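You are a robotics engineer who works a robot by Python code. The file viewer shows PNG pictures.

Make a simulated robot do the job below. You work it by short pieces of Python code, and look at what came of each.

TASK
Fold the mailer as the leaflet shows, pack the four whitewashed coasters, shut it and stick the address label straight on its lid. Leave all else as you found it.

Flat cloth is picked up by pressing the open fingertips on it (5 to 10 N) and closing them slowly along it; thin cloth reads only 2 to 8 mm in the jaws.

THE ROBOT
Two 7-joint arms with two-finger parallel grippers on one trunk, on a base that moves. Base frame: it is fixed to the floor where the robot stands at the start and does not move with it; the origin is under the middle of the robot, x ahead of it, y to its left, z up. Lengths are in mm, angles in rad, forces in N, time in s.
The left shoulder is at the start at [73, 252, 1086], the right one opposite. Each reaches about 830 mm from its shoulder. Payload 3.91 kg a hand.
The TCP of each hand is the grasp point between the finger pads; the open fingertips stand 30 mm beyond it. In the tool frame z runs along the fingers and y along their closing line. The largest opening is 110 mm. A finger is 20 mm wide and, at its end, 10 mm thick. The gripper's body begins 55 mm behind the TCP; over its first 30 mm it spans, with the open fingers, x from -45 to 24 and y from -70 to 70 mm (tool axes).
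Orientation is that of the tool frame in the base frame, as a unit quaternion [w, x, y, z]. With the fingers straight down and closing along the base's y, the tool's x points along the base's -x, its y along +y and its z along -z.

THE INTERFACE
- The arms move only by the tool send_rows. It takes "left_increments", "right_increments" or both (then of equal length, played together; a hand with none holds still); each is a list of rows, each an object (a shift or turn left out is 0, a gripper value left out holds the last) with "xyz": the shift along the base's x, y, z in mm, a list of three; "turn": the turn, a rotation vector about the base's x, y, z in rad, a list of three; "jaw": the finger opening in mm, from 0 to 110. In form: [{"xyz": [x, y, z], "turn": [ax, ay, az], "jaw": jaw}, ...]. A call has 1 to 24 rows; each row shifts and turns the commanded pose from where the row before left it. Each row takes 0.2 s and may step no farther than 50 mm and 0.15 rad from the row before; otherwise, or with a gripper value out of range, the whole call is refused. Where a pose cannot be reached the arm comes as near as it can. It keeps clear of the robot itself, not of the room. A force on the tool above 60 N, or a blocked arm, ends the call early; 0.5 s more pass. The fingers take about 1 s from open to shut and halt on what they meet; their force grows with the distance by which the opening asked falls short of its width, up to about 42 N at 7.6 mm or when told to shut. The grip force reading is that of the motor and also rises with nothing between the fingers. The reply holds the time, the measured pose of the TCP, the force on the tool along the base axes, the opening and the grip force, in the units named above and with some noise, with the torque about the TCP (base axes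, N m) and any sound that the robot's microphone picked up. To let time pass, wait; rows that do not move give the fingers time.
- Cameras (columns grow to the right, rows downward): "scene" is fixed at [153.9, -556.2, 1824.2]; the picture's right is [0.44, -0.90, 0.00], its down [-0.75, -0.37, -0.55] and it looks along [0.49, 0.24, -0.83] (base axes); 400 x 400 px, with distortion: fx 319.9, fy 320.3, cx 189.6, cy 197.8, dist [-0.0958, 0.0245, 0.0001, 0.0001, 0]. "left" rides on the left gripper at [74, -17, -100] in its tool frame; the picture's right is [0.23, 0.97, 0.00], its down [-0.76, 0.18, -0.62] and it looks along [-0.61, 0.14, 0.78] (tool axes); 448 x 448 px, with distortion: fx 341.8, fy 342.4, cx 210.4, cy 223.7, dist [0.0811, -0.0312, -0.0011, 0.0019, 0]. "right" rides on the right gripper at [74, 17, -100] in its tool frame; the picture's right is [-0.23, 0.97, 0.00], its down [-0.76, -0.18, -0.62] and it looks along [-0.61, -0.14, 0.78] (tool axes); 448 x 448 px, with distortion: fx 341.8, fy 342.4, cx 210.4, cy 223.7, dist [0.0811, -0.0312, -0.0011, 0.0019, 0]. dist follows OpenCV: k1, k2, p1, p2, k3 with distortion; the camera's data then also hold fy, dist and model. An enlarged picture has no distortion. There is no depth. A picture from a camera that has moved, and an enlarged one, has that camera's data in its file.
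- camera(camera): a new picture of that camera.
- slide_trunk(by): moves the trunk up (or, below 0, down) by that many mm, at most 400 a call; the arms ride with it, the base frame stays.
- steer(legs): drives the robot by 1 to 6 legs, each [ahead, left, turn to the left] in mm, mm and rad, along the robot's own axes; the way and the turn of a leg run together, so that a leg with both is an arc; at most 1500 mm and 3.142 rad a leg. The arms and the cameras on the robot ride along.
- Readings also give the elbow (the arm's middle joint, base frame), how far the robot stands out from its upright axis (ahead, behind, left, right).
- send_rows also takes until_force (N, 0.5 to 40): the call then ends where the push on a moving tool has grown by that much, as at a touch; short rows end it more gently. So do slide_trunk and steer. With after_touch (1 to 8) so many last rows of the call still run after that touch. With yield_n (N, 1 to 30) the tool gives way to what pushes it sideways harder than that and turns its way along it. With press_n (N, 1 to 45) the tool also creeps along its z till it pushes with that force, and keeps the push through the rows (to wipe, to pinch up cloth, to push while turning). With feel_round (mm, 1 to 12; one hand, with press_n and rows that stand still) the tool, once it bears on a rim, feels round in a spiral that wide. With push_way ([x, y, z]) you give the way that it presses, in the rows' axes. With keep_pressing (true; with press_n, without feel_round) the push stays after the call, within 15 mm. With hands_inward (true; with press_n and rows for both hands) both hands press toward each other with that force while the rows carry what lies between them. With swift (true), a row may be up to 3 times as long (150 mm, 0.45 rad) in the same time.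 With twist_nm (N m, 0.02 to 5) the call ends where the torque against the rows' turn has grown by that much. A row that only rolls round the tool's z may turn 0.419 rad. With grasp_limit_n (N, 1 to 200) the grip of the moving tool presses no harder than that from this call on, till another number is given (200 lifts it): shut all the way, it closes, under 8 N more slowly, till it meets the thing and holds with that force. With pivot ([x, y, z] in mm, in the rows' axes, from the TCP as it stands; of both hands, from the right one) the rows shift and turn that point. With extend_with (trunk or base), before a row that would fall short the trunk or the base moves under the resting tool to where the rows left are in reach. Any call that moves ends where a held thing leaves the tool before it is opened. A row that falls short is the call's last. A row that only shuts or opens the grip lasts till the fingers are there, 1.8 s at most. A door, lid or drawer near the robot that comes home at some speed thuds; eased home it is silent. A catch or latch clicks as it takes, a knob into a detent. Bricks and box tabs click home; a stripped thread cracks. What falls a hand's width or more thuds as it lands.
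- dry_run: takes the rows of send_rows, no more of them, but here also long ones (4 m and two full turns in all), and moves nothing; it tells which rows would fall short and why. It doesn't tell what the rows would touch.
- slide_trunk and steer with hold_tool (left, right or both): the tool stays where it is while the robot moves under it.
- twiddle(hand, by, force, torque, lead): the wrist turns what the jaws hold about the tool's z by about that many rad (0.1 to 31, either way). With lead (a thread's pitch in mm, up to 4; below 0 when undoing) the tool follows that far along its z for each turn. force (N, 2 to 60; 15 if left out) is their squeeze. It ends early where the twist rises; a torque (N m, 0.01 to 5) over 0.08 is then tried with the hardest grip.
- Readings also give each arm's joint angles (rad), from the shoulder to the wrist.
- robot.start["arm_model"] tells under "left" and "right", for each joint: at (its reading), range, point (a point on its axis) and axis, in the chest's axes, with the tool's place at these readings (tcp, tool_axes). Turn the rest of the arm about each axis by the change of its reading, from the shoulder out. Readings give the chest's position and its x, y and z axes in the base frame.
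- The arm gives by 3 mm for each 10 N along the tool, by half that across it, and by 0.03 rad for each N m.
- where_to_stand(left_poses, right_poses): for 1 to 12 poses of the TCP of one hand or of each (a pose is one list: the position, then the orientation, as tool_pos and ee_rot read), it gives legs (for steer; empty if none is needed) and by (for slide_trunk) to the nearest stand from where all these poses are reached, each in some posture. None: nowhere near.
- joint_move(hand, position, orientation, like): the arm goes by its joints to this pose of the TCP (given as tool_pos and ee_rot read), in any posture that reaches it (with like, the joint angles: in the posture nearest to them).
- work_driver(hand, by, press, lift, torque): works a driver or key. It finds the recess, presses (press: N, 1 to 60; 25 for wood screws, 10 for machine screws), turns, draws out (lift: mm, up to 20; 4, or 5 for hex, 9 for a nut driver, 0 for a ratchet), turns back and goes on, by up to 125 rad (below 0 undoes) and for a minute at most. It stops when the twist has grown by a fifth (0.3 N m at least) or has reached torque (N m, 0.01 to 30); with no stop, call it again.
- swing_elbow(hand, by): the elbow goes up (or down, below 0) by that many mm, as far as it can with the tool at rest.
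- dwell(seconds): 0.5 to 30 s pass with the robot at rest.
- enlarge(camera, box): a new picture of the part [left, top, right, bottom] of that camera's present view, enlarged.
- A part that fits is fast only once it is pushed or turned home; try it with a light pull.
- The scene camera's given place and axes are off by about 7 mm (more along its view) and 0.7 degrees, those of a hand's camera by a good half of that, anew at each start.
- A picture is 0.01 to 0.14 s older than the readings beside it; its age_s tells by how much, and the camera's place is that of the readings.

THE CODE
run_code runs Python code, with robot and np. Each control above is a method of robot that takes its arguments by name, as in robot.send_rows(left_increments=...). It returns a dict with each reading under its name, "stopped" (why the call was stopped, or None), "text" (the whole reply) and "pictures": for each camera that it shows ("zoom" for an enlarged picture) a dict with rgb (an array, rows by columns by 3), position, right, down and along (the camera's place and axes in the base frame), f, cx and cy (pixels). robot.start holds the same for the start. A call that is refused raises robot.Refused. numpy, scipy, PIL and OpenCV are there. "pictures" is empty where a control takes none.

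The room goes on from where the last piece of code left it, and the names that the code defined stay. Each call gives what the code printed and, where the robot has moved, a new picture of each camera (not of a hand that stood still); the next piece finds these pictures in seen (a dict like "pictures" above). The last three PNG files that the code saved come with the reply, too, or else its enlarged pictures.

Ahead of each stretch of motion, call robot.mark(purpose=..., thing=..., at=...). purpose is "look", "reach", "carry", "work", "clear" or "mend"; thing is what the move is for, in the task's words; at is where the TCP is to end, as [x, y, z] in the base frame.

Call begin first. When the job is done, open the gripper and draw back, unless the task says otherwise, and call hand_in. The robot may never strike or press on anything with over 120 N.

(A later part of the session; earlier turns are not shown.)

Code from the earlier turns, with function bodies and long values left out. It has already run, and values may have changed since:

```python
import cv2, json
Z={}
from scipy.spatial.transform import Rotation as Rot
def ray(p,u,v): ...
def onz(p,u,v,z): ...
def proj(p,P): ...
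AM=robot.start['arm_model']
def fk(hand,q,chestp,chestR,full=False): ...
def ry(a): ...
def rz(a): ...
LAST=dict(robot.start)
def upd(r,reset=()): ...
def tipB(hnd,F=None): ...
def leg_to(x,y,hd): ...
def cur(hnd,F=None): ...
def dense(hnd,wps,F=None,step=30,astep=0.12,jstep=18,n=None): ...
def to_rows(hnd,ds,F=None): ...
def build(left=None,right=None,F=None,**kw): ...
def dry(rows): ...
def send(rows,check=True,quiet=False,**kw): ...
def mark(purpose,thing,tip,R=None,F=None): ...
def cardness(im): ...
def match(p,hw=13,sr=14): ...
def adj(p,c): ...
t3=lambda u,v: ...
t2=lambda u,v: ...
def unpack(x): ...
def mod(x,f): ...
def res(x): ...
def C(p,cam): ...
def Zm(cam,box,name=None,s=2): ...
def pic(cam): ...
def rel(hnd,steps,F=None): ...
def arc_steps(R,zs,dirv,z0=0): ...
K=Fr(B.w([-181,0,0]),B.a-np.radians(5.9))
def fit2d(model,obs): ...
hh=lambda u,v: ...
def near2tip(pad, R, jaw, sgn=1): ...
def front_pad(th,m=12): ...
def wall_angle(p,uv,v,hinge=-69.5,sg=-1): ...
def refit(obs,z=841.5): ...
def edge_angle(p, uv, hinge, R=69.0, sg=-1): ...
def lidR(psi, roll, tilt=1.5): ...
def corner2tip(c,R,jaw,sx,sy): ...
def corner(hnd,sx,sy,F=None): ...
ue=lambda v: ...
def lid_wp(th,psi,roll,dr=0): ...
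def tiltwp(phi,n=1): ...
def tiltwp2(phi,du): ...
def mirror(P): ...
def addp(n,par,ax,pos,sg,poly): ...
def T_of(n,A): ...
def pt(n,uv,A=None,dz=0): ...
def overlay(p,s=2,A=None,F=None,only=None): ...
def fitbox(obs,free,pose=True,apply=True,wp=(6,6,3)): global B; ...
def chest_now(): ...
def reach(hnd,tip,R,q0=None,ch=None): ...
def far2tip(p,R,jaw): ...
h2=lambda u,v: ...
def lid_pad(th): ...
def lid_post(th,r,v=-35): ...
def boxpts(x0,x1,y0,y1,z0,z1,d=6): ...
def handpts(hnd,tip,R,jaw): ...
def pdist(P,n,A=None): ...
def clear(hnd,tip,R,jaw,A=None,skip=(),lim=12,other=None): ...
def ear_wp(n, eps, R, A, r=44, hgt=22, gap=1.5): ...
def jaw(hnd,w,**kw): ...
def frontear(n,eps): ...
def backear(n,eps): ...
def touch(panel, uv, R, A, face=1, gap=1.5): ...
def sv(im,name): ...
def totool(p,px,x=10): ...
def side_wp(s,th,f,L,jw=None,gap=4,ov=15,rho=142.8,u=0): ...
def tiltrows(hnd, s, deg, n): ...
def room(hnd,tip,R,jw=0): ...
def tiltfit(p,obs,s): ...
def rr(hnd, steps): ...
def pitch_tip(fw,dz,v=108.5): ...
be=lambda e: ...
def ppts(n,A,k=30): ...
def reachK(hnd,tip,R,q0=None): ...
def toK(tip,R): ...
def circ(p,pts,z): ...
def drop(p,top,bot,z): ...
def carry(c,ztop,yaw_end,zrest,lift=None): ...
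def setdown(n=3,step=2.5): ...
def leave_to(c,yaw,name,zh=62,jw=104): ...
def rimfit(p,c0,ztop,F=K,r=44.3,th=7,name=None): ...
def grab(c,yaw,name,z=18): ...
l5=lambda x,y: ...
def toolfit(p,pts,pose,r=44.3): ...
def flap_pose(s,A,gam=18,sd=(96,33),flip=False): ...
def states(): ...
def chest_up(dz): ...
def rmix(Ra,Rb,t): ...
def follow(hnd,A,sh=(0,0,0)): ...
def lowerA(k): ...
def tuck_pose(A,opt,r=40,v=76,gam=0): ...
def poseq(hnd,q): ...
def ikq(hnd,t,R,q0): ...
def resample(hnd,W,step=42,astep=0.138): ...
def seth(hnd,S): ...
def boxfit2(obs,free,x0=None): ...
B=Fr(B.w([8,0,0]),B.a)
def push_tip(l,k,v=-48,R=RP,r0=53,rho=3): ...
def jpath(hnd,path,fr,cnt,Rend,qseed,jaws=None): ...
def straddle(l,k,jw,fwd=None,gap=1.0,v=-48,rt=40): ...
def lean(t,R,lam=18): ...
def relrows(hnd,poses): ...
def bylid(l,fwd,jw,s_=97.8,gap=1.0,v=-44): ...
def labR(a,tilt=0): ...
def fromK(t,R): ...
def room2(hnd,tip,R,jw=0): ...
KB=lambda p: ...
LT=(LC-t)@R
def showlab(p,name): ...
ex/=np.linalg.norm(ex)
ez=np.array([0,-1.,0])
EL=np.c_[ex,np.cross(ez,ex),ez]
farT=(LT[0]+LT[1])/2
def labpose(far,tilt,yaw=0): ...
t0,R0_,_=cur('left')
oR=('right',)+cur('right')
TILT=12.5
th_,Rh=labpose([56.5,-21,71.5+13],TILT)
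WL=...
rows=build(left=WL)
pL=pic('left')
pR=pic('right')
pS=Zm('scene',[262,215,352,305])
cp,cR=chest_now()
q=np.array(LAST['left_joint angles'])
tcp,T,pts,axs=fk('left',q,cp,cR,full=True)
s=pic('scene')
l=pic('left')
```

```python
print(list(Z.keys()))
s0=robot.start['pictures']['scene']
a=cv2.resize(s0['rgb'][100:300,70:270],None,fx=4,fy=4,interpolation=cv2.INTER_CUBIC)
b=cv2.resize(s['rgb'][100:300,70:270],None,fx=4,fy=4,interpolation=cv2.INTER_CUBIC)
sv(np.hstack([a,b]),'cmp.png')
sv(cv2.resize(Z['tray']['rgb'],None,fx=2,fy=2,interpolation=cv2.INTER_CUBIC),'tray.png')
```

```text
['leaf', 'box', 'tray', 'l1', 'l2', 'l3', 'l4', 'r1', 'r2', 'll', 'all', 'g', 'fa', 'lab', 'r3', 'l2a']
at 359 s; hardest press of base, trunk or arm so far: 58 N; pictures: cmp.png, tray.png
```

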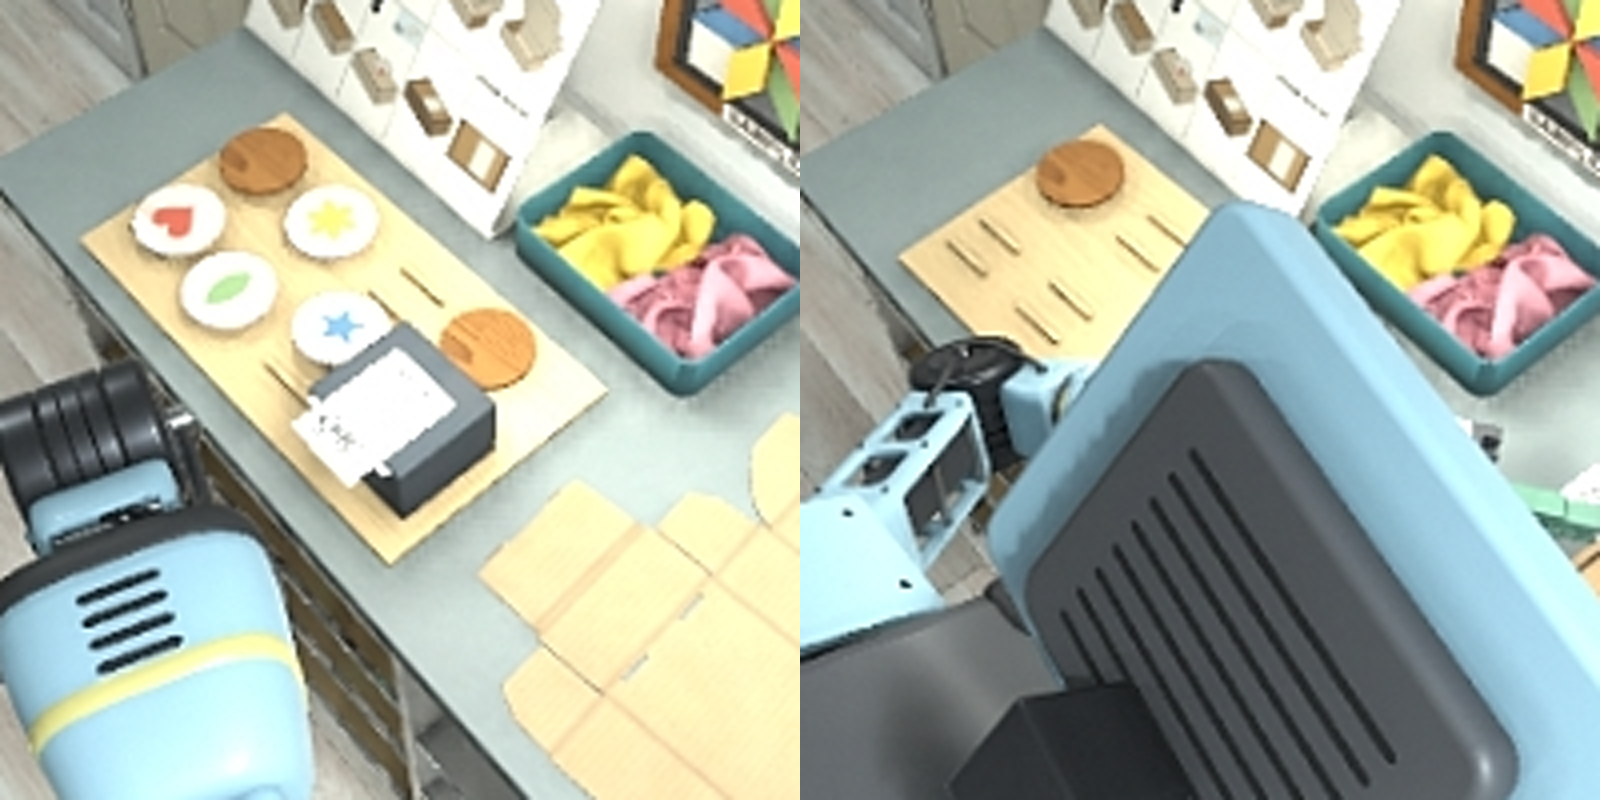

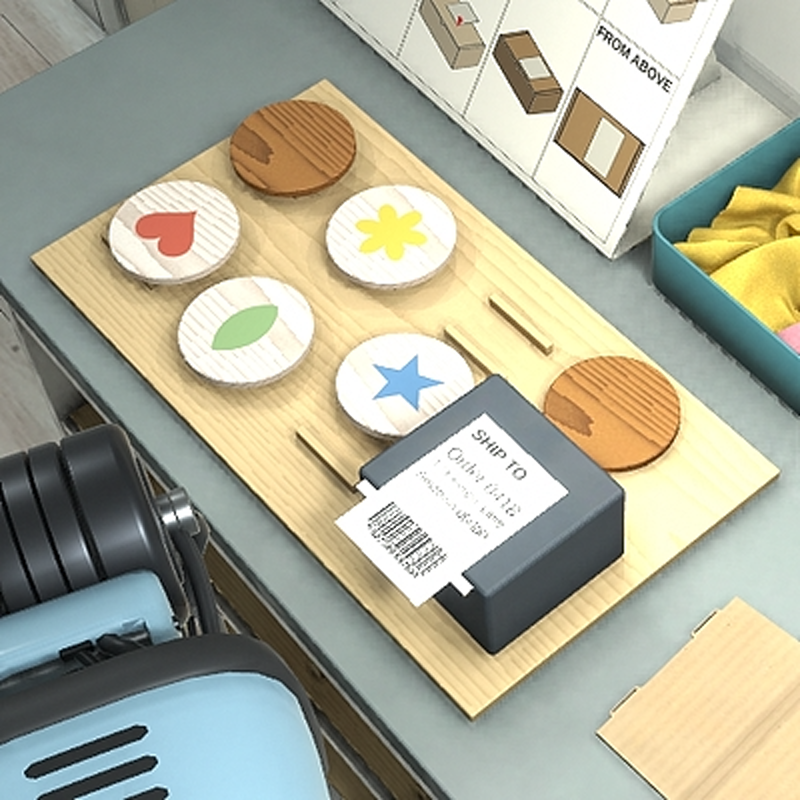

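```python
def P(u,v,z=847,off=0): return K.l(onz(s,70+(u+.5)/4-.5,100+(v+.5)/4-.5,z))
for nm,a_,b_ in(('FL',(81,240),(99,259)),('BL',(283,114),(301,126)),('coaster',(263,159),(281,171))):
    A_=P(*a_);B_=P(*b_); print(nm,np.round(A_),np.round(B_),np.round(B_-A_,1))
print('FR',np.round(P(389,566)),'BR',np.round(P(608,391)))
# edges in the new picture
print('front edge now',np.round(P(99,259)),np.round(P(170,335)))
print('back edge now',np.round(P(301,126)),np.round(P(410,218)))
zz=Zm('scene',[85,120,185,220],'z2.png')
# self-motion manifold of left arm
from scipy.optimize import least_squares
def fkq(hand,q):
    tcp,T,pts,axs=fk(hand,q,*chest_now(),full=True); return tcp,T,pts
def selfmotion(hand,q,n=40,sgn=1,step=0.06):
    q=np.array(q,float); tcp0,T0,_=fkq(hand,q); out=[]; prev=None
    def res(q):
        t,T,_=fkq(hand,q); return np.r_[(t-tcp0)/200,Rot.from_matrix(T@T0.T).as_rotvec()]
    for i in range(n):
        J=np.array([(res(q+1e-5*e)-res(q))/1e-5 for e in np.eye(7)]).T
        nv=np.linalg.svd(J)[2][-1]
        if prev is None:
            if (fkq(hand,q+1e-3*nv)[2][3][2]-fkq(hand,q)[2][3][2])*sgn<0: nv=-nv
        elif nv@prev<0: nv=-nv
        prev=nv; q=q+step*nv
        for _ in range(3):
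            J=np.array([(res(q+1e-5*e)-res(q))/1e-5 for e in np.eye(7)]).T
            q=q-np.linalg.pinv(J)@res(q)
        out.append((q.copy(),K.l(fkq(hand,q)[2][3])))
    return out
for qq,e in selfmotion('left',q,60)[::4]: print(np.round(qq,2),np.round(e))
```

```text
FL [ 28. 801.   7.] [ 29. 767.   7.] [  0.9 -33.3   0. ]
BL [283. 810.   7.] [287. 782.   7.] [  3.9 -27.4  -0. ]
coaster [229. 770.   7.] [233. 744.   7.] [  4.2 -26.3   0. ]
FR [ 39. 321.   7.] BR [298. 327.   7.]
front edge now [ 29. 767.   7.] [ 31. 642.   7.]
back edge now [287. 782.   7.] [293. 606.   7.]
[ 1.45  0.66 -0.97  2.15 -2.57  0.56 -0.88] [-22. 521.  90.]
[ 1.54  0.7  -1.09  2.15 -2.66  0.52 -0.73] [-16. 532. 114.]
[ 1.64  0.74 -1.2   2.15 -2.76  0.48 -0.57] [-11. 540. 136.]
[ 1.73  0.76 -1.3   2.15 -2.87  0.46 -0.41] [ -7. 545. 157.]
[ 1.82  0.77 -1.41  2.15 -2.98  0.44 -0.25] [ -3. 548. 178.]
[ 1.91  0.78 -1.51  2.15 -3.1   0.44 -0.09] [  0. 550. 198.]
[ 2.    0.78 -1.61  2.15 -3.21  0.44  0.07] [  3. 550. 217.]
[ 2.09  0.77 -1.72  2.15 -3.32  0.45  0.23] [  6. 549. 237.]
[ 2.18  0.76 -1.82  2.15 -3.43  0.46  0.39] [  8. 546. 258.]
[ 2.27  0.74 -1.93  2.15 -3.54  0.49  0.55] [ 10. 541. 280.]
[ 2.37  0.71 -2.04  2.15 -3.64  0.52  0.7 ] [ 12. 533. 303.]
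[ 2.46  0.66 -2.16  2.15 -3.72  0.57  0.86] [ 14. 523. 328.]
[ 2.56  0.61 -2.27  2.15 -3.8   0.63  1.  ] [ 14. 508. 355.]
[ 2.65  0.53 -2.39  2.15 -3.86  0.71  1.15] [ 14. 488. 382.]
[ 2.74  0.44 -2.51  2.15 -3.9   0.79  1.29] [ 13. 463. 409.]
at 359 s; hardest press of base, trunk or arm so far: 58 N; pictures: z2.png
```

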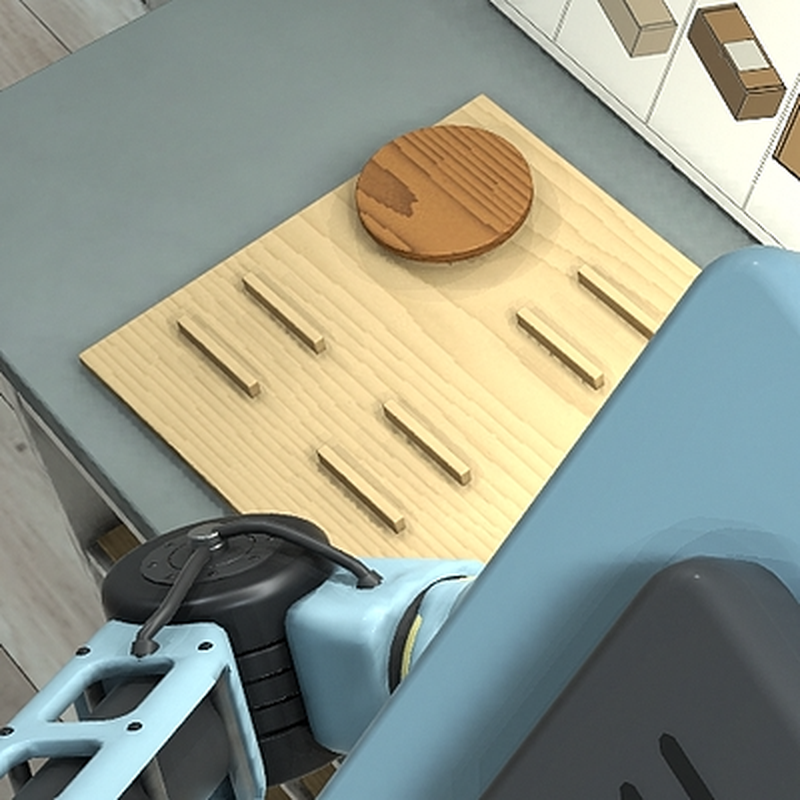

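```python
print(TILT,np.round(Rh,3)); tF,RF=labpose((56.5,-21,72),TILT); print(tF,np.round(RF,3))
RNG=np.array(AM['left']['range'])
def segbox(a,b,lo,hi,n=30):
    P_=a+(b-a)*np.linspace(0,1,n)[:,None]; d=np.maximum(np.maximum(lo-P_,P_-hi),0); return np.linalg.norm(d,axis=1).min()
PLO=np.array([62,305,0.]);PHI=np.array([190,440,85.])
def armclear(pts):
    k=K.l(pts); ch=[k[3],k[4],k[5],k[6]]
    pr=min(segbox(ch[i],ch[i+1],PLO,PHI) for i in range(3))
    ct=min(segbox(ch[i],ch[i+1],np.array([0,-900,-100.]),np.array([600,1000,7.])) for i in range(3))
    return round(pr),round(ct)
print('now',armclear(fkq('left',q)[2]))
def solve(hand,tw,Rw,q0,chest,elbz=None):
    def res(q):
        t,T,pts,_=fk(hand,q,*chest,full=True); r=np.r_[(t-tw)/200,Rot.from_matrix(T@Rw.T).as_rotvec()]
        return np.r_[r,(pts[3][2]-840-elbz)/400] if elbz is not None else r
    o=least_squares(res,q0); return o.x,np.linalg.norm(o.fun)
def table(tip,R,dK=(0,0,0),zs=(0,50,100,150,200,250,300,350,400)):
    cp,cR=chest_now(); ch=(cp+K.R@np.array(dK,float),cR); Rw=B.R@R; tw=B.w(tip)-30*Rw[:,2]
    for nm,q0 in(('A',[1.6,.6,-1.2,1.9,-2.6,.5,-.7]),('B',[2.3,.5,-2.1,1.5,-1.5,-.8,-1.5])):
        for z in zs:
            qq,e=solve('left',tw,Rw,np.array(q0),ch,z)
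            if e<1e-3:
                pts=fk('left',qq,*ch,full=True)[2]
                print(nm,z,np.round(qq,2),np.round(K.l(pts[3])),armclear(pts),'ok' if np.all((qq>RNG[:,0])&(qq<RNG[:,1])) else 'LIM')
table(tF,RF)
```

```text
12.5 [[-0.76 -0.22  0.61]
 [-0.63  0.   -0.78]
 [ 0.17 -0.98 -0.14]]
[-45.41 -18.73  94.59] [[-0.76 -0.22  0.61]
 [-0.63  0.   -0.78]
 [ 0.17 -0.98 -0.14]]
now (39, 80)
A 0 [ 1.21  0.19 -0.87  1.82 -2.6   0.63 -1.25] [-27. 378.   0.] (22, 4) ok
A 50 [ 1.42  0.32 -1.13  1.82 -2.78  0.52 -0.83] [  8. 417.  50.] (0, 43) ok
A 100 [ 1.61  0.38 -1.36  1.82 -3.01  0.47 -0.4 ] [ 34. 435. 100.] (14, 92) LIM
A 150 [ 1.8   0.4  -1.58  1.82 -3.25  0.47  0.01] [ 53. 441. 150.] (48, 110) LIM
A 200 [ 1.98  0.38 -1.79  1.82 -3.46  0.51  0.4 ] [ 66. 436. 200.] (76, 110) LIM
A 250 [ 2.16  0.33 -2.    1.82 -3.62  0.58  0.73] [ 74. 420. 250.] (102, 110) LIM
A 300 [ 2.32  0.23 -2.21  1.82 -3.71  0.68  1.03] [ 76. 391. 300.] (126, 110) LIM
A 350 [ 2.49  0.08 -2.42  1.82 -3.76  0.82  1.32] [ 69. 345. 350.] (148, 110) LIM
A 400 [ 2.69 -0.24 -2.74  1.82 -3.72  1.05  1.74] [ 36. 247. 400.] (166, 110) LIM
B 0 [ 1.21  0.19 -0.87  1.82 -2.6   0.63 -1.25] [-27. 378.   0.] (22, 4) ok
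B 50 [ 1.42  0.32 -1.13  1.82  0.36 -0.52 -3.97] [  8. 417.  50.] (0, 43) LIM
B 100 [ 1.61  0.38 -1.36  1.82 -3.01  0.47 -0.4 ] [ 34. 435. 100.] (14, 92) LIM
B 150 [ 1.8   0.4  -1.58  1.82 -0.11 -0.47 -3.13] [ 53. 441. 150.] (48, 110) LIM
B 200 [ 1.98  0.38 -1.79  1.82 -0.32 -0.51 -2.74] [ 66. 436. 200.] (76, 110) ok
B 250 [ 2.16  0.33 -2.    1.82 -0.47 -0.58 -2.41] [ 74. 420. 250.] (102, 110) ok
B 300 [ 2.32  0.23 -2.21  1.82 -0.57 -0.68 -2.11] [ 76. 391. 300.] (126, 110) ok
B 350 [ 2.49  0.08 -2.43  1.82 -0.62 -0.82 -1.82] [ 69. 345. 350.] (148, 110) ok
B 400 [ 2.69 -0.24 -2.74  1.82 -0.58 -1.05 -1.4 ] [ 36. 247. 400.] (166, 110) LIM
at 359 s; hardest press of base, trunk or arm so far: 58 N; pictures: none, as the robot has not moved
```

```python
zs_=Zm('scene',[245,195,325,275]); showlab_=None
def overlab(p,name,s=2):
    t,R,_=cur('left',K); o=cv2.resize(p['rgb'],None,fx=s,fy=s,interpolation=cv2.INTER_CUBIC)
    for q_ in proj(p,K.w(LT@R.T+t)): cv2.circle(o,tuple(int(x) for x in (q_+.5)*s-.5),3,(255,0,0),-1)
    sv(o,name)
overlab(zs_,'a.png')
r=pic('right'); overlab(r,'b.png')
zl=Zm('left',[170,50,300,180]); overlab(zl,'c.png')
print(np.round(LT,1)); t,R,_=cur('left'); print(np.round(LT@R.T+t,1)); print(zs_['rgb'].shape,zl['rgb'].shape)
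```

```text
[[-103.4   -0.6   37.8]
 [ -55.8   -0.5   97.3]
 [  32.3    0.    25.2]
 [ -15.     0.2  -33.5]]
[[ 26.  136.7 165.7]
 [ 28.5  60.5 165.6]
 [-84.5  58.2 179.6]
 [-86.7 133.5 179.3]]
(400, 400, 3) (448, 448, 3)
at 359 s; hardest press of base, trunk or arm so far: 58 N; pictures: a.png, b.png, c.png
```

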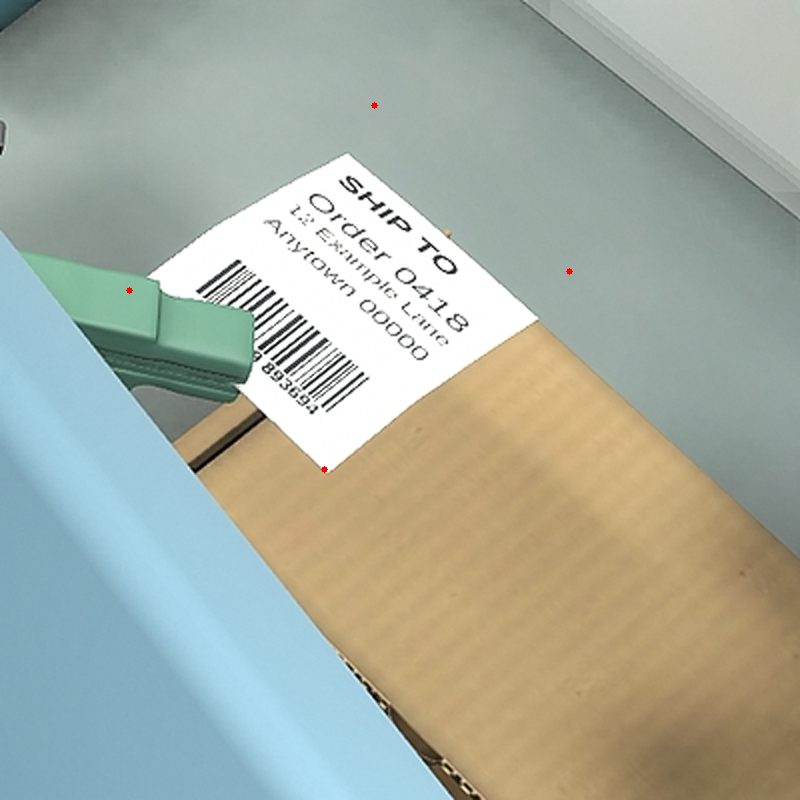

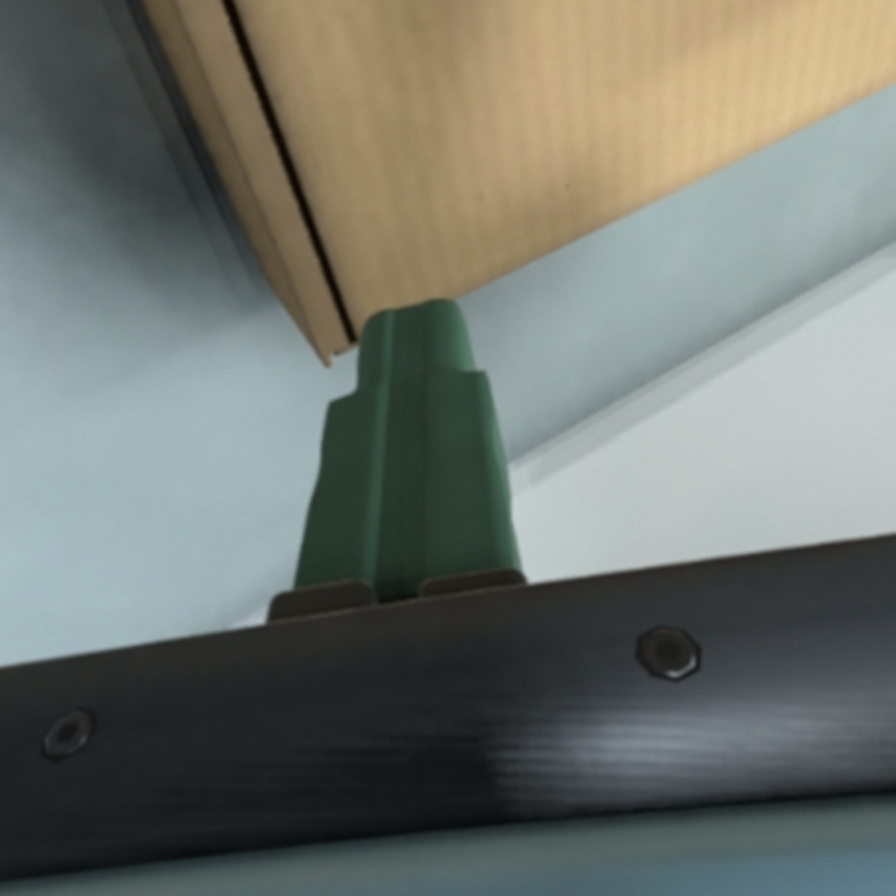

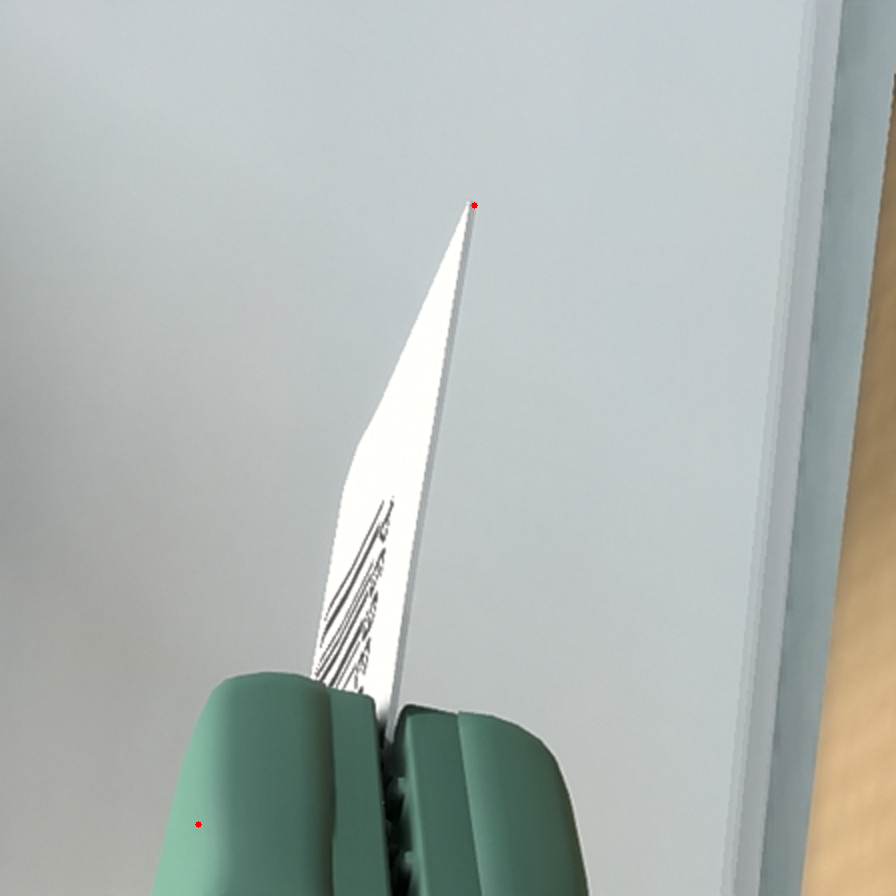

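```python
def onv(p,u,v,vv,F=None):
    F=F or B; o,d=ray(p,u,v); o=F.l(o); d=F.R.T@d; return o+d*(vv-o[1])/d[1]
h=lambda x:(x+.5)/2-.5
for nm,px,vv in(('farL',(348,154),136.7),('farR',(539,319),60.5),('nearR',(328,472),58.2),('bendL',(222,222),134.5)):
    print(nm,np.round(onv(zs_,h(px[0]),h(px[1]),vv),1))
# joint path simulation
cp,cR=chest_now()
tH,RH=tF+np.array([0,0,50.]),RF
Rw=B.R@RH; tw=B.w(tH)-30*Rw[:,2]
for ez in (250,300,340):
    qB,e=solve('left',tw,Rw,np.array([2.25,.3,-2.1,1.82,-.52,-.63,-2.25]),(cp,cR),ez); print(ez,np.round(qB,2),e)
qB,e=solve('left',tw,Rw,np.array([2.25,.3,-2.1,1.82,-.52,-.63,-2.25]),(cp,cR),320)
for q0 in (q,np.array([1.70,0.755,-1.27,2.15,-2.83,0.465,-0.46])):
    print('from',q0)
    for s_ in np.linspace(0,1,11):
        qq=q0+(qB-q0)*s_; tcp,T,pts=fkq('left',qq); Tb=B.R.T@T
        print(round(s_,1),np.round(B.l(tcp+30*T[:,2])),'z',np.round(Tb[:,2],2),'y',np.round(Tb[:,1],2),np.round(K.l(pts[3])),armclear(pts))
```

```text
farL [ 23.  136.7 140.1]
farR [ 26.7  60.5 137.8]
nearR [-81.   58.2 173.7]
bendL [-45.4 134.5 173.5]
250 [ 2.14  0.38 -1.83  1.87 -0.19 -0.52 -2.72] 1.52988266561295e-10
300 [ 2.31  0.32 -2.03  1.87 -0.37 -0.57 -2.38] 2.315048016013596e-09
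340 [ 2.45  0.25 -2.19  1.87 -0.47 -0.64 -2.12] 1.537245863571632e-14
from [ 1.43  0.65 -0.95  2.15 -2.55  0.58 -0.92]
0.0 [-76.  97. 179.] z [ 0.64 -0.76 -0.08] y [-0.13 -0.01 -0.99] [-23. 518.  84.] (39, 80)
0.1 [-110.   47.  182.] z [ 0.48 -0.88 -0.07] y [-0.14  0.   -0.99] [ -4. 507. 100.] (41, 93)
0.2 [-142.    9.  188.] z [ 0.32 -0.95 -0.04] y [-0.15 -0.01 -0.99] [ 13. 495. 118.] (49, 111)
0.3 [-167.  -19.  194.] z [ 0.2  -0.98 -0.01] y [-0.18 -0.03 -0.98] [ 29. 484. 139.] (61, 132)
0.4 [-183.  -39.  198.] z [ 0.13 -0.99  0.02] y [-0.21 -0.05 -0.98] [ 42. 473. 161.] (78, 154)
0.5 [-187.  -55.  200.] z [ 0.11 -0.99  0.05] y [-0.25 -0.07 -0.97] [ 54. 462. 185.] (98, 176)
0.6 [-179.  -65.  196.] z [ 0.14 -0.99  0.05] y [-0.28 -0.09 -0.96] [ 62. 451. 210.] (111, 178)
0.7 [-159.  -69.  188.] z [ 0.21 -0.98  0.03] y [-0.29 -0.09 -0.95] [ 68. 440. 237.] (123, 174)
0.8 [-129.  -65.  175.] z [ 0.32 -0.95 -0.01] y [-0.28 -0.09 -0.96] [ 71. 429. 264.] (136, 169)
0.9 [-90. -49. 159.] z [ 0.46 -0.88 -0.07] y [-0.26 -0.06 -0.96] [ 71. 419. 292.] (148, 164)
1.0 [-45. -19. 145.] z [ 0.62 -0.78 -0.14] y [-0.22 -0.   -0.98] [ 69. 408. 320.] (157, 160)
from [ 1.7   0.76 -1.27  2.15 -2.83  0.47 -0.46]
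0.0 [-76.  99. 178.] z [ 0.65 -0.76 -0.08] y [-0.14 -0.01 -0.99] [ -9. 544. 151.] (79, 144)
0.1 [-104.   59.  166.] z [ 0.5  -0.86 -0.13] y [-0.18  0.04 -0.98] [  6. 532. 162.] (83, 155)
0.2 [-132.   27.  163.] z [ 0.36 -0.92 -0.14] y [-0.21  0.06 -0.98] [ 19. 519. 175.] (92, 168)
0.3 [-155.    2.  164.] z [ 0.24 -0.96 -0.12] y [-0.23  0.06 -0.97] [ 32. 506. 190.] (101, 177)
0.4 [-168.  -17.  170.] z [ 0.17 -0.98 -0.08] y [-0.26  0.04 -0.97] [ 42. 492. 206.] (108, 176)
0.5 [-171.  -32.  175.] z [ 0.15 -0.99 -0.04] y [-0.28  0.   -0.96] [ 51. 478. 223.] (114, 176)
0.6 [-163.  -42.  178.] z [ 0.17 -0.99 -0.02] y [-0.3  -0.04 -0.95] [ 58. 465. 241.] (121, 174)
0.7 [-144.  -48.  177.] z [ 0.24 -0.97 -0.01] y [-0.3  -0.06 -0.95] [ 64. 451. 260.] (129, 172)
0.8 [-116.  -48.  171.] z [ 0.35 -0.94 -0.03] y [-0.28 -0.08 -0.96] [ 67. 437. 280.] (139, 168)
0.9 [-83. -39. 159.] z [ 0.48 -0.88 -0.07] y [-0.25 -0.06 -0.97] [ 69. 423. 300.] (148, 164)
1.0 [-45. -19. 145.] z [ 0.62 -0.78 -0.14] y [-0.22 -0.   -0.98] [ 69. 408. 320.] (157, 160)
at 359 s; hardest press of base, trunk or arm so far: 58 N; pictures: none, as the robot has not moved
```

```python
t,R,_=cur('left')
mark('mend','left forearm off the label printer',t,R)
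r=robot.swing_elbow(hand='left',by=60); upd(r); print(r['text'][:900])
q=np.array(LAST['left_joint angles']); print(q,K.l(np.array(LAST['left_elbow'])),armclear(fkq('left',q)[2]),cur('left'))
```

```text
t: 359.7
left_tool_pos: [619.2, -539.5, 1020.7]
left_ee_rot: [0.053, -0.129, 0.722, -0.678]
left_contact_force: [0.3, -0.5, -0.7]
left_moment: [-0.03, 0.0, 0.05]
left_gripper_width: 0.2
left_finger_force: 42.0
left_joint angles: [1.658, 0.742, -1.225, 2.149, -2.8, 0.473, -0.527]
left_elbow: [580.5, -55.4, 980.2]
right_tool_pos: [633.9, -806.6, 995.5]
right_ee_rot: [0.089, 0.228, 0.949, 0.201]
right_contact_force: [-0.7, -0.2, 0.6]
right_moment: [0.0, 0.03, -0.01]
right_gripper_width: 0.2
right_finger_force: 1.8
right_joint angles: [2.377, 0.674, -1.794, 1.237, 2.1, -1.272, 0.592]
right_elbow: [276.2, -891.6, 1153.8]
trunk travel left (down, up): [-350.0, 164.0]
robot x, y, heading: [119.0, -360.3, -0.38]
stands out: [682.0, 306.0, 528.0, 510.0]
chest position: [172.1, -380.9, 1097.2]
chest axes: [[0.7988, -0.3181, -0.5106], [0.37, 0.929, 0.0], [0.4743, -0.1889, 0.8598]]
hardest press of 
[ 1.66  0.74 -1.23  2.15 -2.8   0.47 -0.53] [-11.16 538.54 140.2 ] (72, 135) (array([-76.18,  98.32, 178.44]), array([[-0.75, -0.12,  0.65],
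       [-0.65, -0.01, -0.76],
       [ 0.1 , -0.99, -0.08]]), 0)
at 360 s; hardest press of base, trunk or arm so far: 58 N; pictures: scene
```

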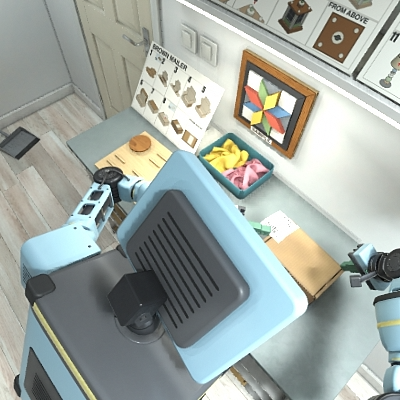

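```python
def labmesh(t,R,ang=29):
    Pn=LT@R.T+t; nl,nr,fl,fr=Pn[3],Pn[2],Pn[0],Pn[1]
    out=[]
    for a_,b_ in((nl,fl),(nr,fr)):
        d=(b_-a_); hge=a_+d/3; dh=d.copy(); dh[2]=0; dh/=np.linalg.norm(dh)
        e=hge+76*(dh*np.cos(np.radians(ang))+np.array([0,0,-np.sin(np.radians(ang))]))
        out+= [a_+(hge-a_)*s_ for s_ in np.linspace(0,1,4)]+[hge+(e-hge)*s_ for s_ in np.linspace(0,1,8)]
    return np.array(out)
tr,Rr,_=cur('right'); fing=np.array([tr-Rr[:,2]*s_ for s_ in np.linspace(5,90,12)])
tH=np.array([-42,-8,146.]); RH=RF
Rw=B.R@RH; tw=B.w(tH)-30*Rw[:,2]
qB,e=solve('left',tw,Rw,np.array([2.25,.3,-2.1,1.82,-.52,-.63,-2.25]),chest_now(),320); print(qB,e)
for s_ in np.linspace(0,1,21):
    qq=q+(qB-q)*s_; tcp,T,pts=fkq('left',qq); Tb=B.R.T@T; tt=B.l(tcp+30*T[:,2]); M=labmesh(tt,Tb)
    print(round(s_,2),np.round(tt),'lab low',round(M[:,2].min()),'to right finger axis',round(np.linalg.norm(M[:,None]-fing[None],axis=2).min()),armclear(pts))
```

```text
[ 2.38  0.32 -2.11  1.88 -0.45 -0.58 -2.23] 2.384790087523574e-15
0.0 [-76.  97. 179.] lab low 138 to right finger axis 163 (72, 135)
0.05 [-90.  76. 173.] lab low 131 to right finger axis 137 (74, 140)
0.1 [-105.   58.  168.] lab low 126 to right finger axis 119 (77, 147)
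0.15 [-119.   41.  166.] lab low 123 to right finger axis 110 (81, 153)
0.2 [-132.   26.  165.] lab low 122 to right finger axis 109 (86, 161)
0.25 [-144.   13.  165.] lab low 122 to right finger axis 115 (91, 168)
0.3 [-154.    2.  166.] lab low 122 to right finger axis 123 (96, 174)
0.35 [-161.   -8.  169.] lab low 123 to right finger axis 130 (102, 177)
0.4 [-167.  -16.  171.] lab low 125 to right finger axis 127 (105, 176)
0.45 [-169.  -23.  173.] lab low 126 to right finger axis 124 (108, 176)
0.5 [-169.  -29.  176.] lab low 128 to right finger axis 121 (111, 176)
0.55 [-166.  -35.  177.] lab low 129 to right finger axis 116 (115, 175)
0.6 [-161.  -39.  178.] lab low 129 to right finger axis 110 (119, 174)
0.65 [-153.  -42.  178.] lab low 128 to right finger axis 102 (123, 173)
0.7 [-142.  -43.  176.] lab low 127 to right finger axis 94 (127, 172)
0.75 [-129.  -43.  174.] lab low 124 to right finger axis 87 (131, 170)
0.8 [-114.  -41.  170.] lab low 121 to right finger axis 73 (136, 168)
0.85 [-98. -37. 165.] lab low 117 to right finger axis 52 (140, 167)
0.9 [-80. -30. 159.] lab low 112 to right finger axis 36 (145, 165)
0.95 [-61. -21. 153.] lab low 108 to right finger axis 40 (149, 163)
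1.0 [-42.  -8. 146.] lab low 103 to right finger axis 57 (153, 162)
at 360 s; hardest press of base, trunk or arm so far: 58 N; pictures: none, as the robot has not moved
```

```python
mark('carry','address label over the lid',tH,RH)
qw=Rot.from_matrix(Rw).as_quat(); qw=[qw[3],qw[0],qw[1],qw[2]]
try:
    r=robot.joint_move(hand='left',position=[float(x) for x in tw],orientation=[float(x) for x in qw],like=[float(x) for x in qB]); upd(r,reset=('left',))
    print('stopped',r['stopped']); print(r['text'][:330]); print(r['text'][-400:])
except robot.Refused as e: print('refused',e)
q=np.array(LAST['left_joint angles']); print(q,K.l(np.array(LAST['left_elbow'])),armclear(fkq('left',q)[2]),cur('left'))
zs_=Zm('scene',[262,210,352,300]); overlab(zs_,'a.png')
```

```text
refused it found no way there; nothing moved
[ 1.66  0.74 -1.23  2.15 -2.8   0.47 -0.53] [-11.16 538.54 140.2 ] (72, 135) (array([-76.18,  98.32, 178.44]), array([[-0.75, -0.12,  0.65],
       [-0.65, -0.01, -0.76],
       [ 0.1 , -0.99, -0.08]]), 0)
at 360 s; hardest press of base, trunk or arm so far: 58 N; pictures: scene, a.png
```

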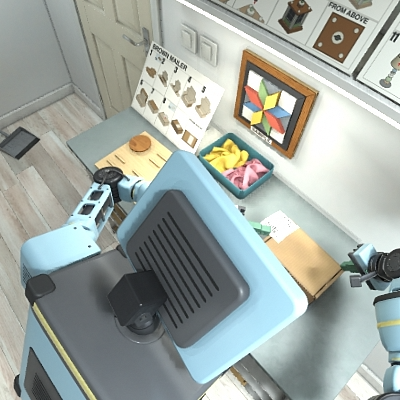

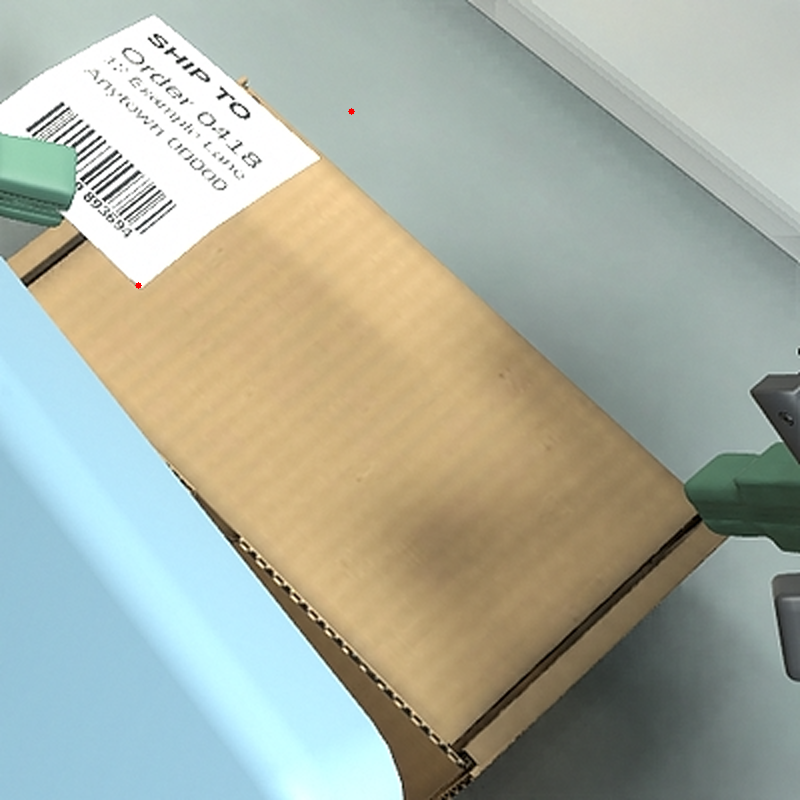

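```python
def tryjm(tH,RH,ez):
    Rw=B.R@RH; tw=B.w(np.array(tH,float))-30*Rw[:,2]
    qB,e=solve('left',tw,Rw,np.array([2.25,.3,-2.1,1.82,-.52,-.63,-2.25]),chest_now(),ez)
    q=np.array(LAST['left_joint angles']); lo=1e9;dr=1e9;pc=1e9
    for s_ in np.linspace(0,1,21):
        qq=q+(qB-q)*s_; tcp,T,pts=fkq('left',qq); Tb=B.R.T@T; tt=B.l(tcp+30*T[:,2]); M=labmesh(tt,Tb)
        lo=min(lo,M[:,2].min()); dr=min(dr,np.linalg.norm(M[:,None]-fing[None],axis=2).min()); pc=min(pc,armclear(pts)[0])
    print(tH,ez,np.round(qB,2),round(lo),round(dr),pc)
    if e>1e-3 or lo<95 or dr<30 or pc<70 or not np.all((qB>RNG[:,0]+.05)&(qB<RNG[:,1]-.05)): print('  skip'); return None
    mark('carry','address label over the lid',tH,RH)
    qw=Rot.from_matrix(Rw).as_quat(); qw=[qw[3],qw[0],qw[1],qw[2]]
    try:
        r=robot.joint_move(hand='left',position=[float(x) for x in tw],orientation=[float(x) for x in qw],like=[float(x) for x in qB]); upd(r,reset=('left',)); return r
    except robot.Refused as e: print('  refused',e)
for tH,ez in(((-42,-8,165),330),((-45,10,180),340),((-55,40,185),340),((-70,80,190),350)):
    r=tryjm(tH,RF,ez)
    if r is not None:
        print('stopped',r['stopped']); print(r['text'][:330]); print(r['text'][-400:]); break
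q=np.array(LAST['left_joint angles']); print(q,K.l(np.array(LAST['left_elbow'])),armclear(fkq('left',q)[2]),cur('left'))
zs_=Zm('scene',[252,200,352,300]); overlab(zs_,'a.png')
```

```text
(-42, -8, 165) 330 [ 2.41  0.33 -2.09  1.89 -0.39 -0.56 -2.27] 122 33 72
  refused it found no way there; nothing moved
(-45, 10, 180) 340 [ 2.45  0.39 -2.09  1.93 -0.38 -0.53 -2.27] 128 48 72
  refused it found no way there; nothing moved
(-55, 40, 185) 340 [ 2.46  0.49 -2.09  2.01 -0.4  -0.51 -2.29] 128 76 72
  refused it found no way there; nothing moved
(-70, 80, 190) 350 [ 2.53  0.61 -2.15  2.1  -0.49 -0.49 -2.22] 126 110 72
  refused it found no way there; nothing moved
[ 1.66  0.74 -1.23  2.15 -2.8   0.47 -0.53] [-11.16 538.54 140.2 ] (72, 135) (array([-76.18,  98.32, 178.44]), array([[-0.75, -0.12,  0.65],
       [-0.65, -0.01, -0.76],
       [ 0.1 , -0.99, -0.08]]), 0)
at 360 s; hardest press of base, trunk or arm so far: 58 N; pictures: scene, a.png
```

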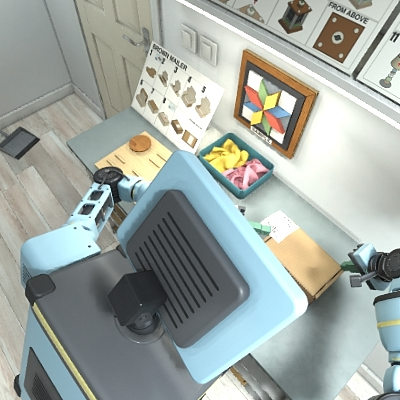

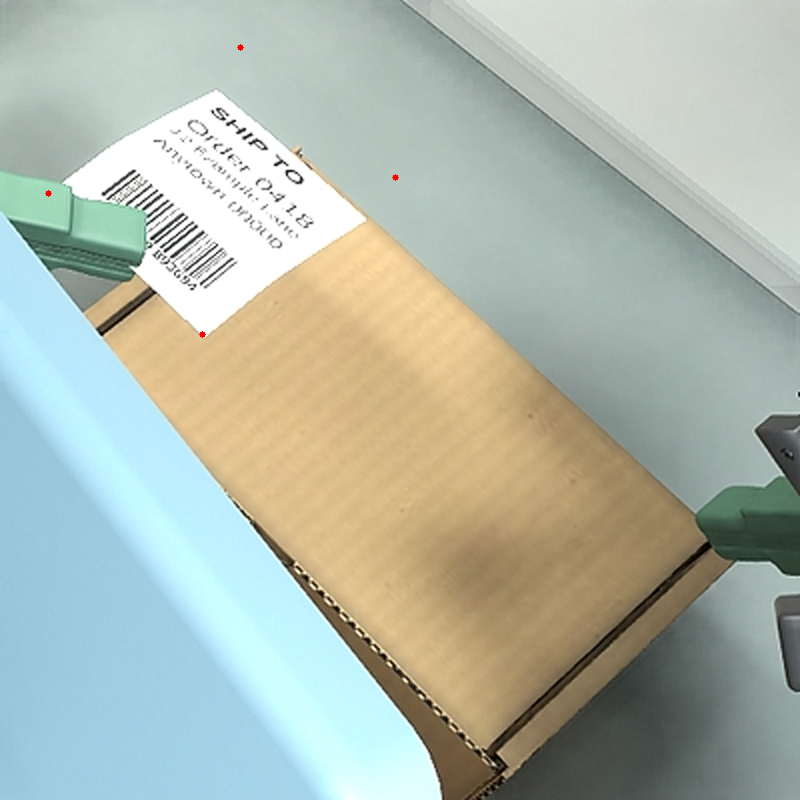

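```python
def branch(tip,R,dK,q0=(1.6,.6,-1.2,1.9,-2.6,.5,-.7),zs=(0,50,100,150,200,250,300,350)):
    cp,cR=chest_now(); ch=(cp+K.R@np.array(dK,float),cR); Rw=B.R@R; tw=B.w(tip)-30*Rw[:,2]
    out=[]
    for z in zs:
        qq,e=solve('left',tw,Rw,np.array(q0),ch,z)
        if e<1e-3:
            pts=fk('left',qq,*ch,full=True)[2]
            if qq[5]<0: qq[5]*=-1; qq[4]-=np.pi; qq[6]+=np.pi
            qq[4]=(qq[4]+5)%(2*np.pi)-5; qq[6]=(qq[6]+np.pi)%(2*np.pi)-np.pi
            out.append('z%d q5 %.1f q6 %.2f q7 %.1f pr %d ct %d'%(z,qq[4],qq[5],qq[6],*armclear(pts)))
    return out
for dK in((-60,0,0),(-120,0,0),(0,-100,0),(0,-200,0),(0,-300,0),(-60,-100,0),(-60,-200,0),(-60,-300,0),(0,-200,100),(-60,-200,100)):
    print(dK); print('   '+'\n   '.join(branch(tF,RF,dK)))
```

```text
(-60, 0, 0)
   z0 q5 -2.4 q6 0.66 q7 -1.7 pr 70 ct 17
   z50 q5 -2.5 q6 0.45 q7 -1.2 pr 26 ct 49
   z100 q5 -2.7 q6 0.33 q7 -0.7 pr 18 ct 92
   z150 q5 -3.1 q6 0.29 q7 -0.1 pr 49 ct 110
   z200 q5 -3.5 q6 0.32 q7 0.5 pr 78 ct 110
   z250 q5 -3.8 q6 0.42 q7 1.0 pr 105 ct 110
   z300 q5 -3.9 q6 0.56 q7 1.3 pr 131 ct 110
   z350 q5 -3.9 q6 0.75 q7 1.6 pr 154 ct 110
(-120, 0, 0)
   z50 q5 -2.1 q6 0.49 q7 -1.8 pr 70 ct 53
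   z100 q5 -2.1 q6 0.27 q7 -1.4 pr 44 ct 90
   z150 q5 -2.6 q6 0.11 q7 -0.7 pr 56 ct 110
   z200 q5 -4.0 q6 0.15 q7 1.0 pr 83 ct 110
   z250 q5 -4.2 q6 0.32 q7 1.5 pr 112 ct 110
   z300 q5 -4.2 q6 0.52 q7 1.7 pr 140 ct 110
(0, -100, 0)
   z0 q5 -2.3 q6 0.62 q7 -1.5 pr 45 ct 13
   z50 q5 -2.5 q6 0.45 q7 -1.1 pr 17 ct 48
   z100 q5 -2.7 q6 0.35 q7 -0.7 pr 17 ct 92
   z150 q5 -3.2 q6 0.31 q7 -0.1 pr 48 ct 110
   z200 q5 -3.6 q6 0.36 q7 0.5 pr 76 ct 110
   z250 q5 -3.8 q6 0.46 q7 0.8 pr 102 ct 110
   z300 q5 -4.0 q6 0.60 q7 1.1 pr 126 ct 110
   z350 q5 -4.0 q6 0.77 q7 1.4 pr 148 ct 110
(0, -200, 0)
   z0 q5 -1.9 q6 0.67 q7 -1.8 pr 83 ct 25
   z50 q5 -1.9 q6 0.45 q7 -1.6 pr 57 ct 56
   z100 q5 -2.0 q6 0.26 q7 -1.4 pr 45 ct 92
   z150 q5 -2.5 q6 0.11 q7 -0.8 pr 56 ct 110
   z200 q5 -4.0 q6 0.14 q7 0.8 pr 80 ct 110
   z250 q5 -4.3 q6 0.31 q7 1.3 pr 106 ct 110
   z300 q5 -4.4 q6 0.49 q7 1.4 pr 130 ct 110
   z350 q5 -4.4 q6 0.71 q7 1.6 pr 151 ct 110
(0, -300, 0)
   z0 q5 -1.6 q6 0.83 q7 -2.1 pr 125 ct 38
   z50 q5 -1.4 q6 0.59 q7 -2.1 pr 103 ct 66
   z100 q5 -1.2 q6 0.39 q7 -2.3 pr 90 ct 96
   z150 q5 -0.7 q6 0.24 q7 -2.6 pr 90 ct 110
   z200 q5 0.2 q6 0.20 q7 2.8 pr 102 ct 110
   z250 q5 1.0 q6 0.31 q7 2.2 pr 120 ct 110
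   z300 q5 -5.0 q6 0.49 q7 2.0 pr 141 ct 110
   z350 q5 -4.8 q6 0.72 q7 1.9 pr 158 ct 110
(-60, -100, 0)
   z0 q5 -2.1 q6 0.68 q7 -1.8 pr 81 ct 21
   z50 q5 -2.1 q6 0.44 q7 -1.5 pr 46 ct 53
   z100 q5 -2.3 q6 0.27 q7 -1.1 pr 32 ct 92
   z150 q5 -2.9 q6 0.16 q7 -0.4 pr 51 ct 110
   z200 q5 -3.8 q6 0.20 q7 0.7 pr 79 ct 110
   z250 q5 -4.1 q6 0.34 q7 1.2 pr 107 ct 110
   z300 q5 -4.2 q6 0.51 q7 1.4 pr 132 ct 110
   z350 q5 -4.2 q6 0.73 q7 1.7 pr 154 ct 110
(-60, -200, 0)
   z0 q5 -1.8 q6 0.76 q7 -2.0 pr 109 ct 32
   z50 q5 -1.7 q6 0.50 q7 -1.9 pr 79 ct 60
   z100 q5 -1.5 q6 0.29 q7 -1.9 pr 65 ct 93
   z150 q5 -1.2 q6 0.11 q7 -2.1 pr 70 ct 110
   z200 q5 1.2 q6 0.10 q7 2.0 pr 89 ct 110
   z250 q5 -4.8 q6 0.28 q7 1.7 pr 113 ct 110
   z300 q5 -4.6 q6 0.48 q7 1.8 pr 137 ct 110
   z350 q5 -4.5 q6 0.73 q7 1.8 pr 157 ct 110
(-60, -300, 0)
   z0 q5 -1.6 q6 0.94 q7 -2.2 pr 142 ct 40
   z50 q5 -1.3 q6 0.67 q7 -2.2 pr 117 ct 68
   z100 q5 -1.0 q6 0.47 q7 -2.4 pr 104 ct 98
   z150 q5 -0.6 q6 0.33 q7 -2.7 pr 103 ct 110
   z200 q5 0.2 q6 0.29 q7 3.0 pr 113 ct 110
   z250 q5 0.8 q6 0.38 q7 2.4 pr 129 ct 110
   z300 q5 1.2 q6 0.55 q7 2.2 pr 149 ct 110
   z350 q5 -4.8 q6 0.80 q7 2.1 pr 164 ct 110
(0, -200, 100)
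   z50 q5 -1.8 q6 0.71 q7 -2.2 pr 122 ct 65
   z100 q5 -1.6 q6 0.40 q7 -2.2 pr 86 ct 91
   z150 q5 -1.4 q6 0.16 q7 -2.2 pr 73 ct 110
   z200 q5 1.0 q6 0.06 q7 1.8 pr 83 ct 110
   z250 q5 -4.8 q6 0.26 q7 1.4 pr 104 ct 110
   z300 q5 -4.6 q6 0.47 q7 1.4 pr 127 ct 110
   z350 q5 -4.5 q6 0.70 q7 1.5 pr 147 ct 110
(-60, -200, 100)
   z50 q5 -1.8 q6 0.90 q7 -2.4 pr 148 ct 67
   z100 q5 -1.5 q6 0.50 q7 -2.4 pr 105 ct 93
   z150 q5 -1.1 q6 0.27 q7 -2.5 pr 90 ct 110
   z200 q5 0.0 q6 0.15 q7 2.8 pr 95 ct 110
   z250 q5 1.1 q6 0.26 q7 1.9 pr 112 ct 110
   z300 q5 -4.9 q6 0.46 q7 1.8 pr 134 ct 110
   z350 q5 -4.6 q6 0.70 q7 1.7 pr 154 ct 110
at 360 s; hardest press of base, trunk or arm so far: 58 N; pictures: none, as the robot has not moved
```

```python
def tryq(qT,purpose='carry'):
    q=np.array(LAST['left_joint angles']); lo=1e9;dr=1e9;pc=1e9
    for s_ in np.linspace(0,1,21):
        qq=q+(qT-q)*s_; tcp,T,pts=fkq('left',qq); Tb=B.R.T@T; tt=B.l(tcp+30*T[:,2]); M=labmesh(tt,Tb)
        lo=min(lo,M[:,2].min()); dr=min(dr,np.linalg.norm(M[:,None]-fing[None],axis=2).min()); pc=min(pc,armclear(pts)[0])
    print(np.round(qT,2),'tip',np.round(tt),np.round(Tb[:,2],2),round(lo),round(dr),pc)
    if lo<95 or dr<30 or pc<70 or not np.all((qT>RNG[:,0]+.05)&(qT<RNG[:,1]-.05)): print('  skip'); return None
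    mark(purpose,'address label over the lid',tt,Tb)
    qw=Rot.from_matrix(T).as_quat(); qw=[qw[3],qw[0],qw[1],qw[2]]
    try:
        r=robot.joint_move(hand='left',position=[float(x) for x in tcp],orientation=[float(x) for x in qw],like=[float(x) for x in qT]); upd(r,reset=('left',)); return r
    except robot.Refused as e: print('  refused',e)
Rw=B.R@RF
def qfor(tip,R,ez):
    Rw=B.R@R; return solve('left',B.w(np.array(tip,float))-30*Rw[:,2],Rw,np.array([2.25,.3,-2.1,1.82,-.52,-.63,-2.25]),chest_now(),ez)[0]
cands=[qfor((-60,0,230),RF,380),qfor((-90,20,260),RF,400)]
qE=qfor((-42,-8,190),RF,350)
cands+=[q+(qE-q)*s_ for s_ in (0.8,0.65)]
for qT in cands:
    r=tryq(qT)
    if r is not None:
        print('stopped',r['stopped']); print(r['text'][:330]); print(r['text'][-400:]); break
q=np.array(LAST['left_joint angles']); print(q,K.l(np.array(LAST['left_elbow'])),armclear(fkq('left',q)[2]),cur('left'))
```

```text
[ 2.58  0.38 -2.06  1.98 -0.21 -0.52 -2.32] tip [-60.   0. 230.] [ 0.62 -0.78 -0.14] 136 63 72
  refused it found no way there; nothing moved
[ 2.67  0.47 -2.04  2.11 -0.09 -0.53 -2.4 ] tip [-90.  20. 260.] [ 0.62 -0.78 -0.14] 138 102 72
stopped None
t: 364.5
left_tool_pos: [575.1, -604.8, 1104.0]
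left_ee_rot: [0.016, -0.145, 0.739, -0.657]
left_contact_force: [0.4, -1.0, 0.6]
left_moment: [0.02, -0.01, -0.02]
left_gripper_width: 0.2
left_finger_force: 42.0
left_joint angles: [2.381, 0.552, -1.719, 2.105, -2.88, 0.546, 0.176]
left_elbow: [605.6, -125.0, 1161.4]
right_tool_po
674, -1.792, 1.237, 2.1, -1.276, 0.593]
right_elbow: [276.6, -891.5, 1154.5]
trunk travel left (down, up): [-350.0, 164.0]
robot x, y, heading: [118.9, -360.3, -0.38]
stands out: [682.0, 307.0, 466.0, 510.0]
chest position: [172.7, -380.0, 1094.5]
chest axes: [[0.7977, -0.3177, -0.5126], [0.37, 0.929, 0.0], [0.4762, -0.1897, 0.8586]]
hardest press of base, trunk or arm so far: 58 N
stops so far: 1
[ 2.38  0.55 -1.72  2.1  -2.88  0.55  0.18] [ 39.16 484.3  321.4 ] (217, 275) (array([-88.49,  19.8 , 259.94]), array([[-0.76, -0.22,  0.61],
       [-0.63,  0.  , -0.78],
       [ 0.17, -0.98, -0.14]]), 0)
at 364 s; hardest press of base, trunk or arm so far: 58 N; pictures: scene, left
```

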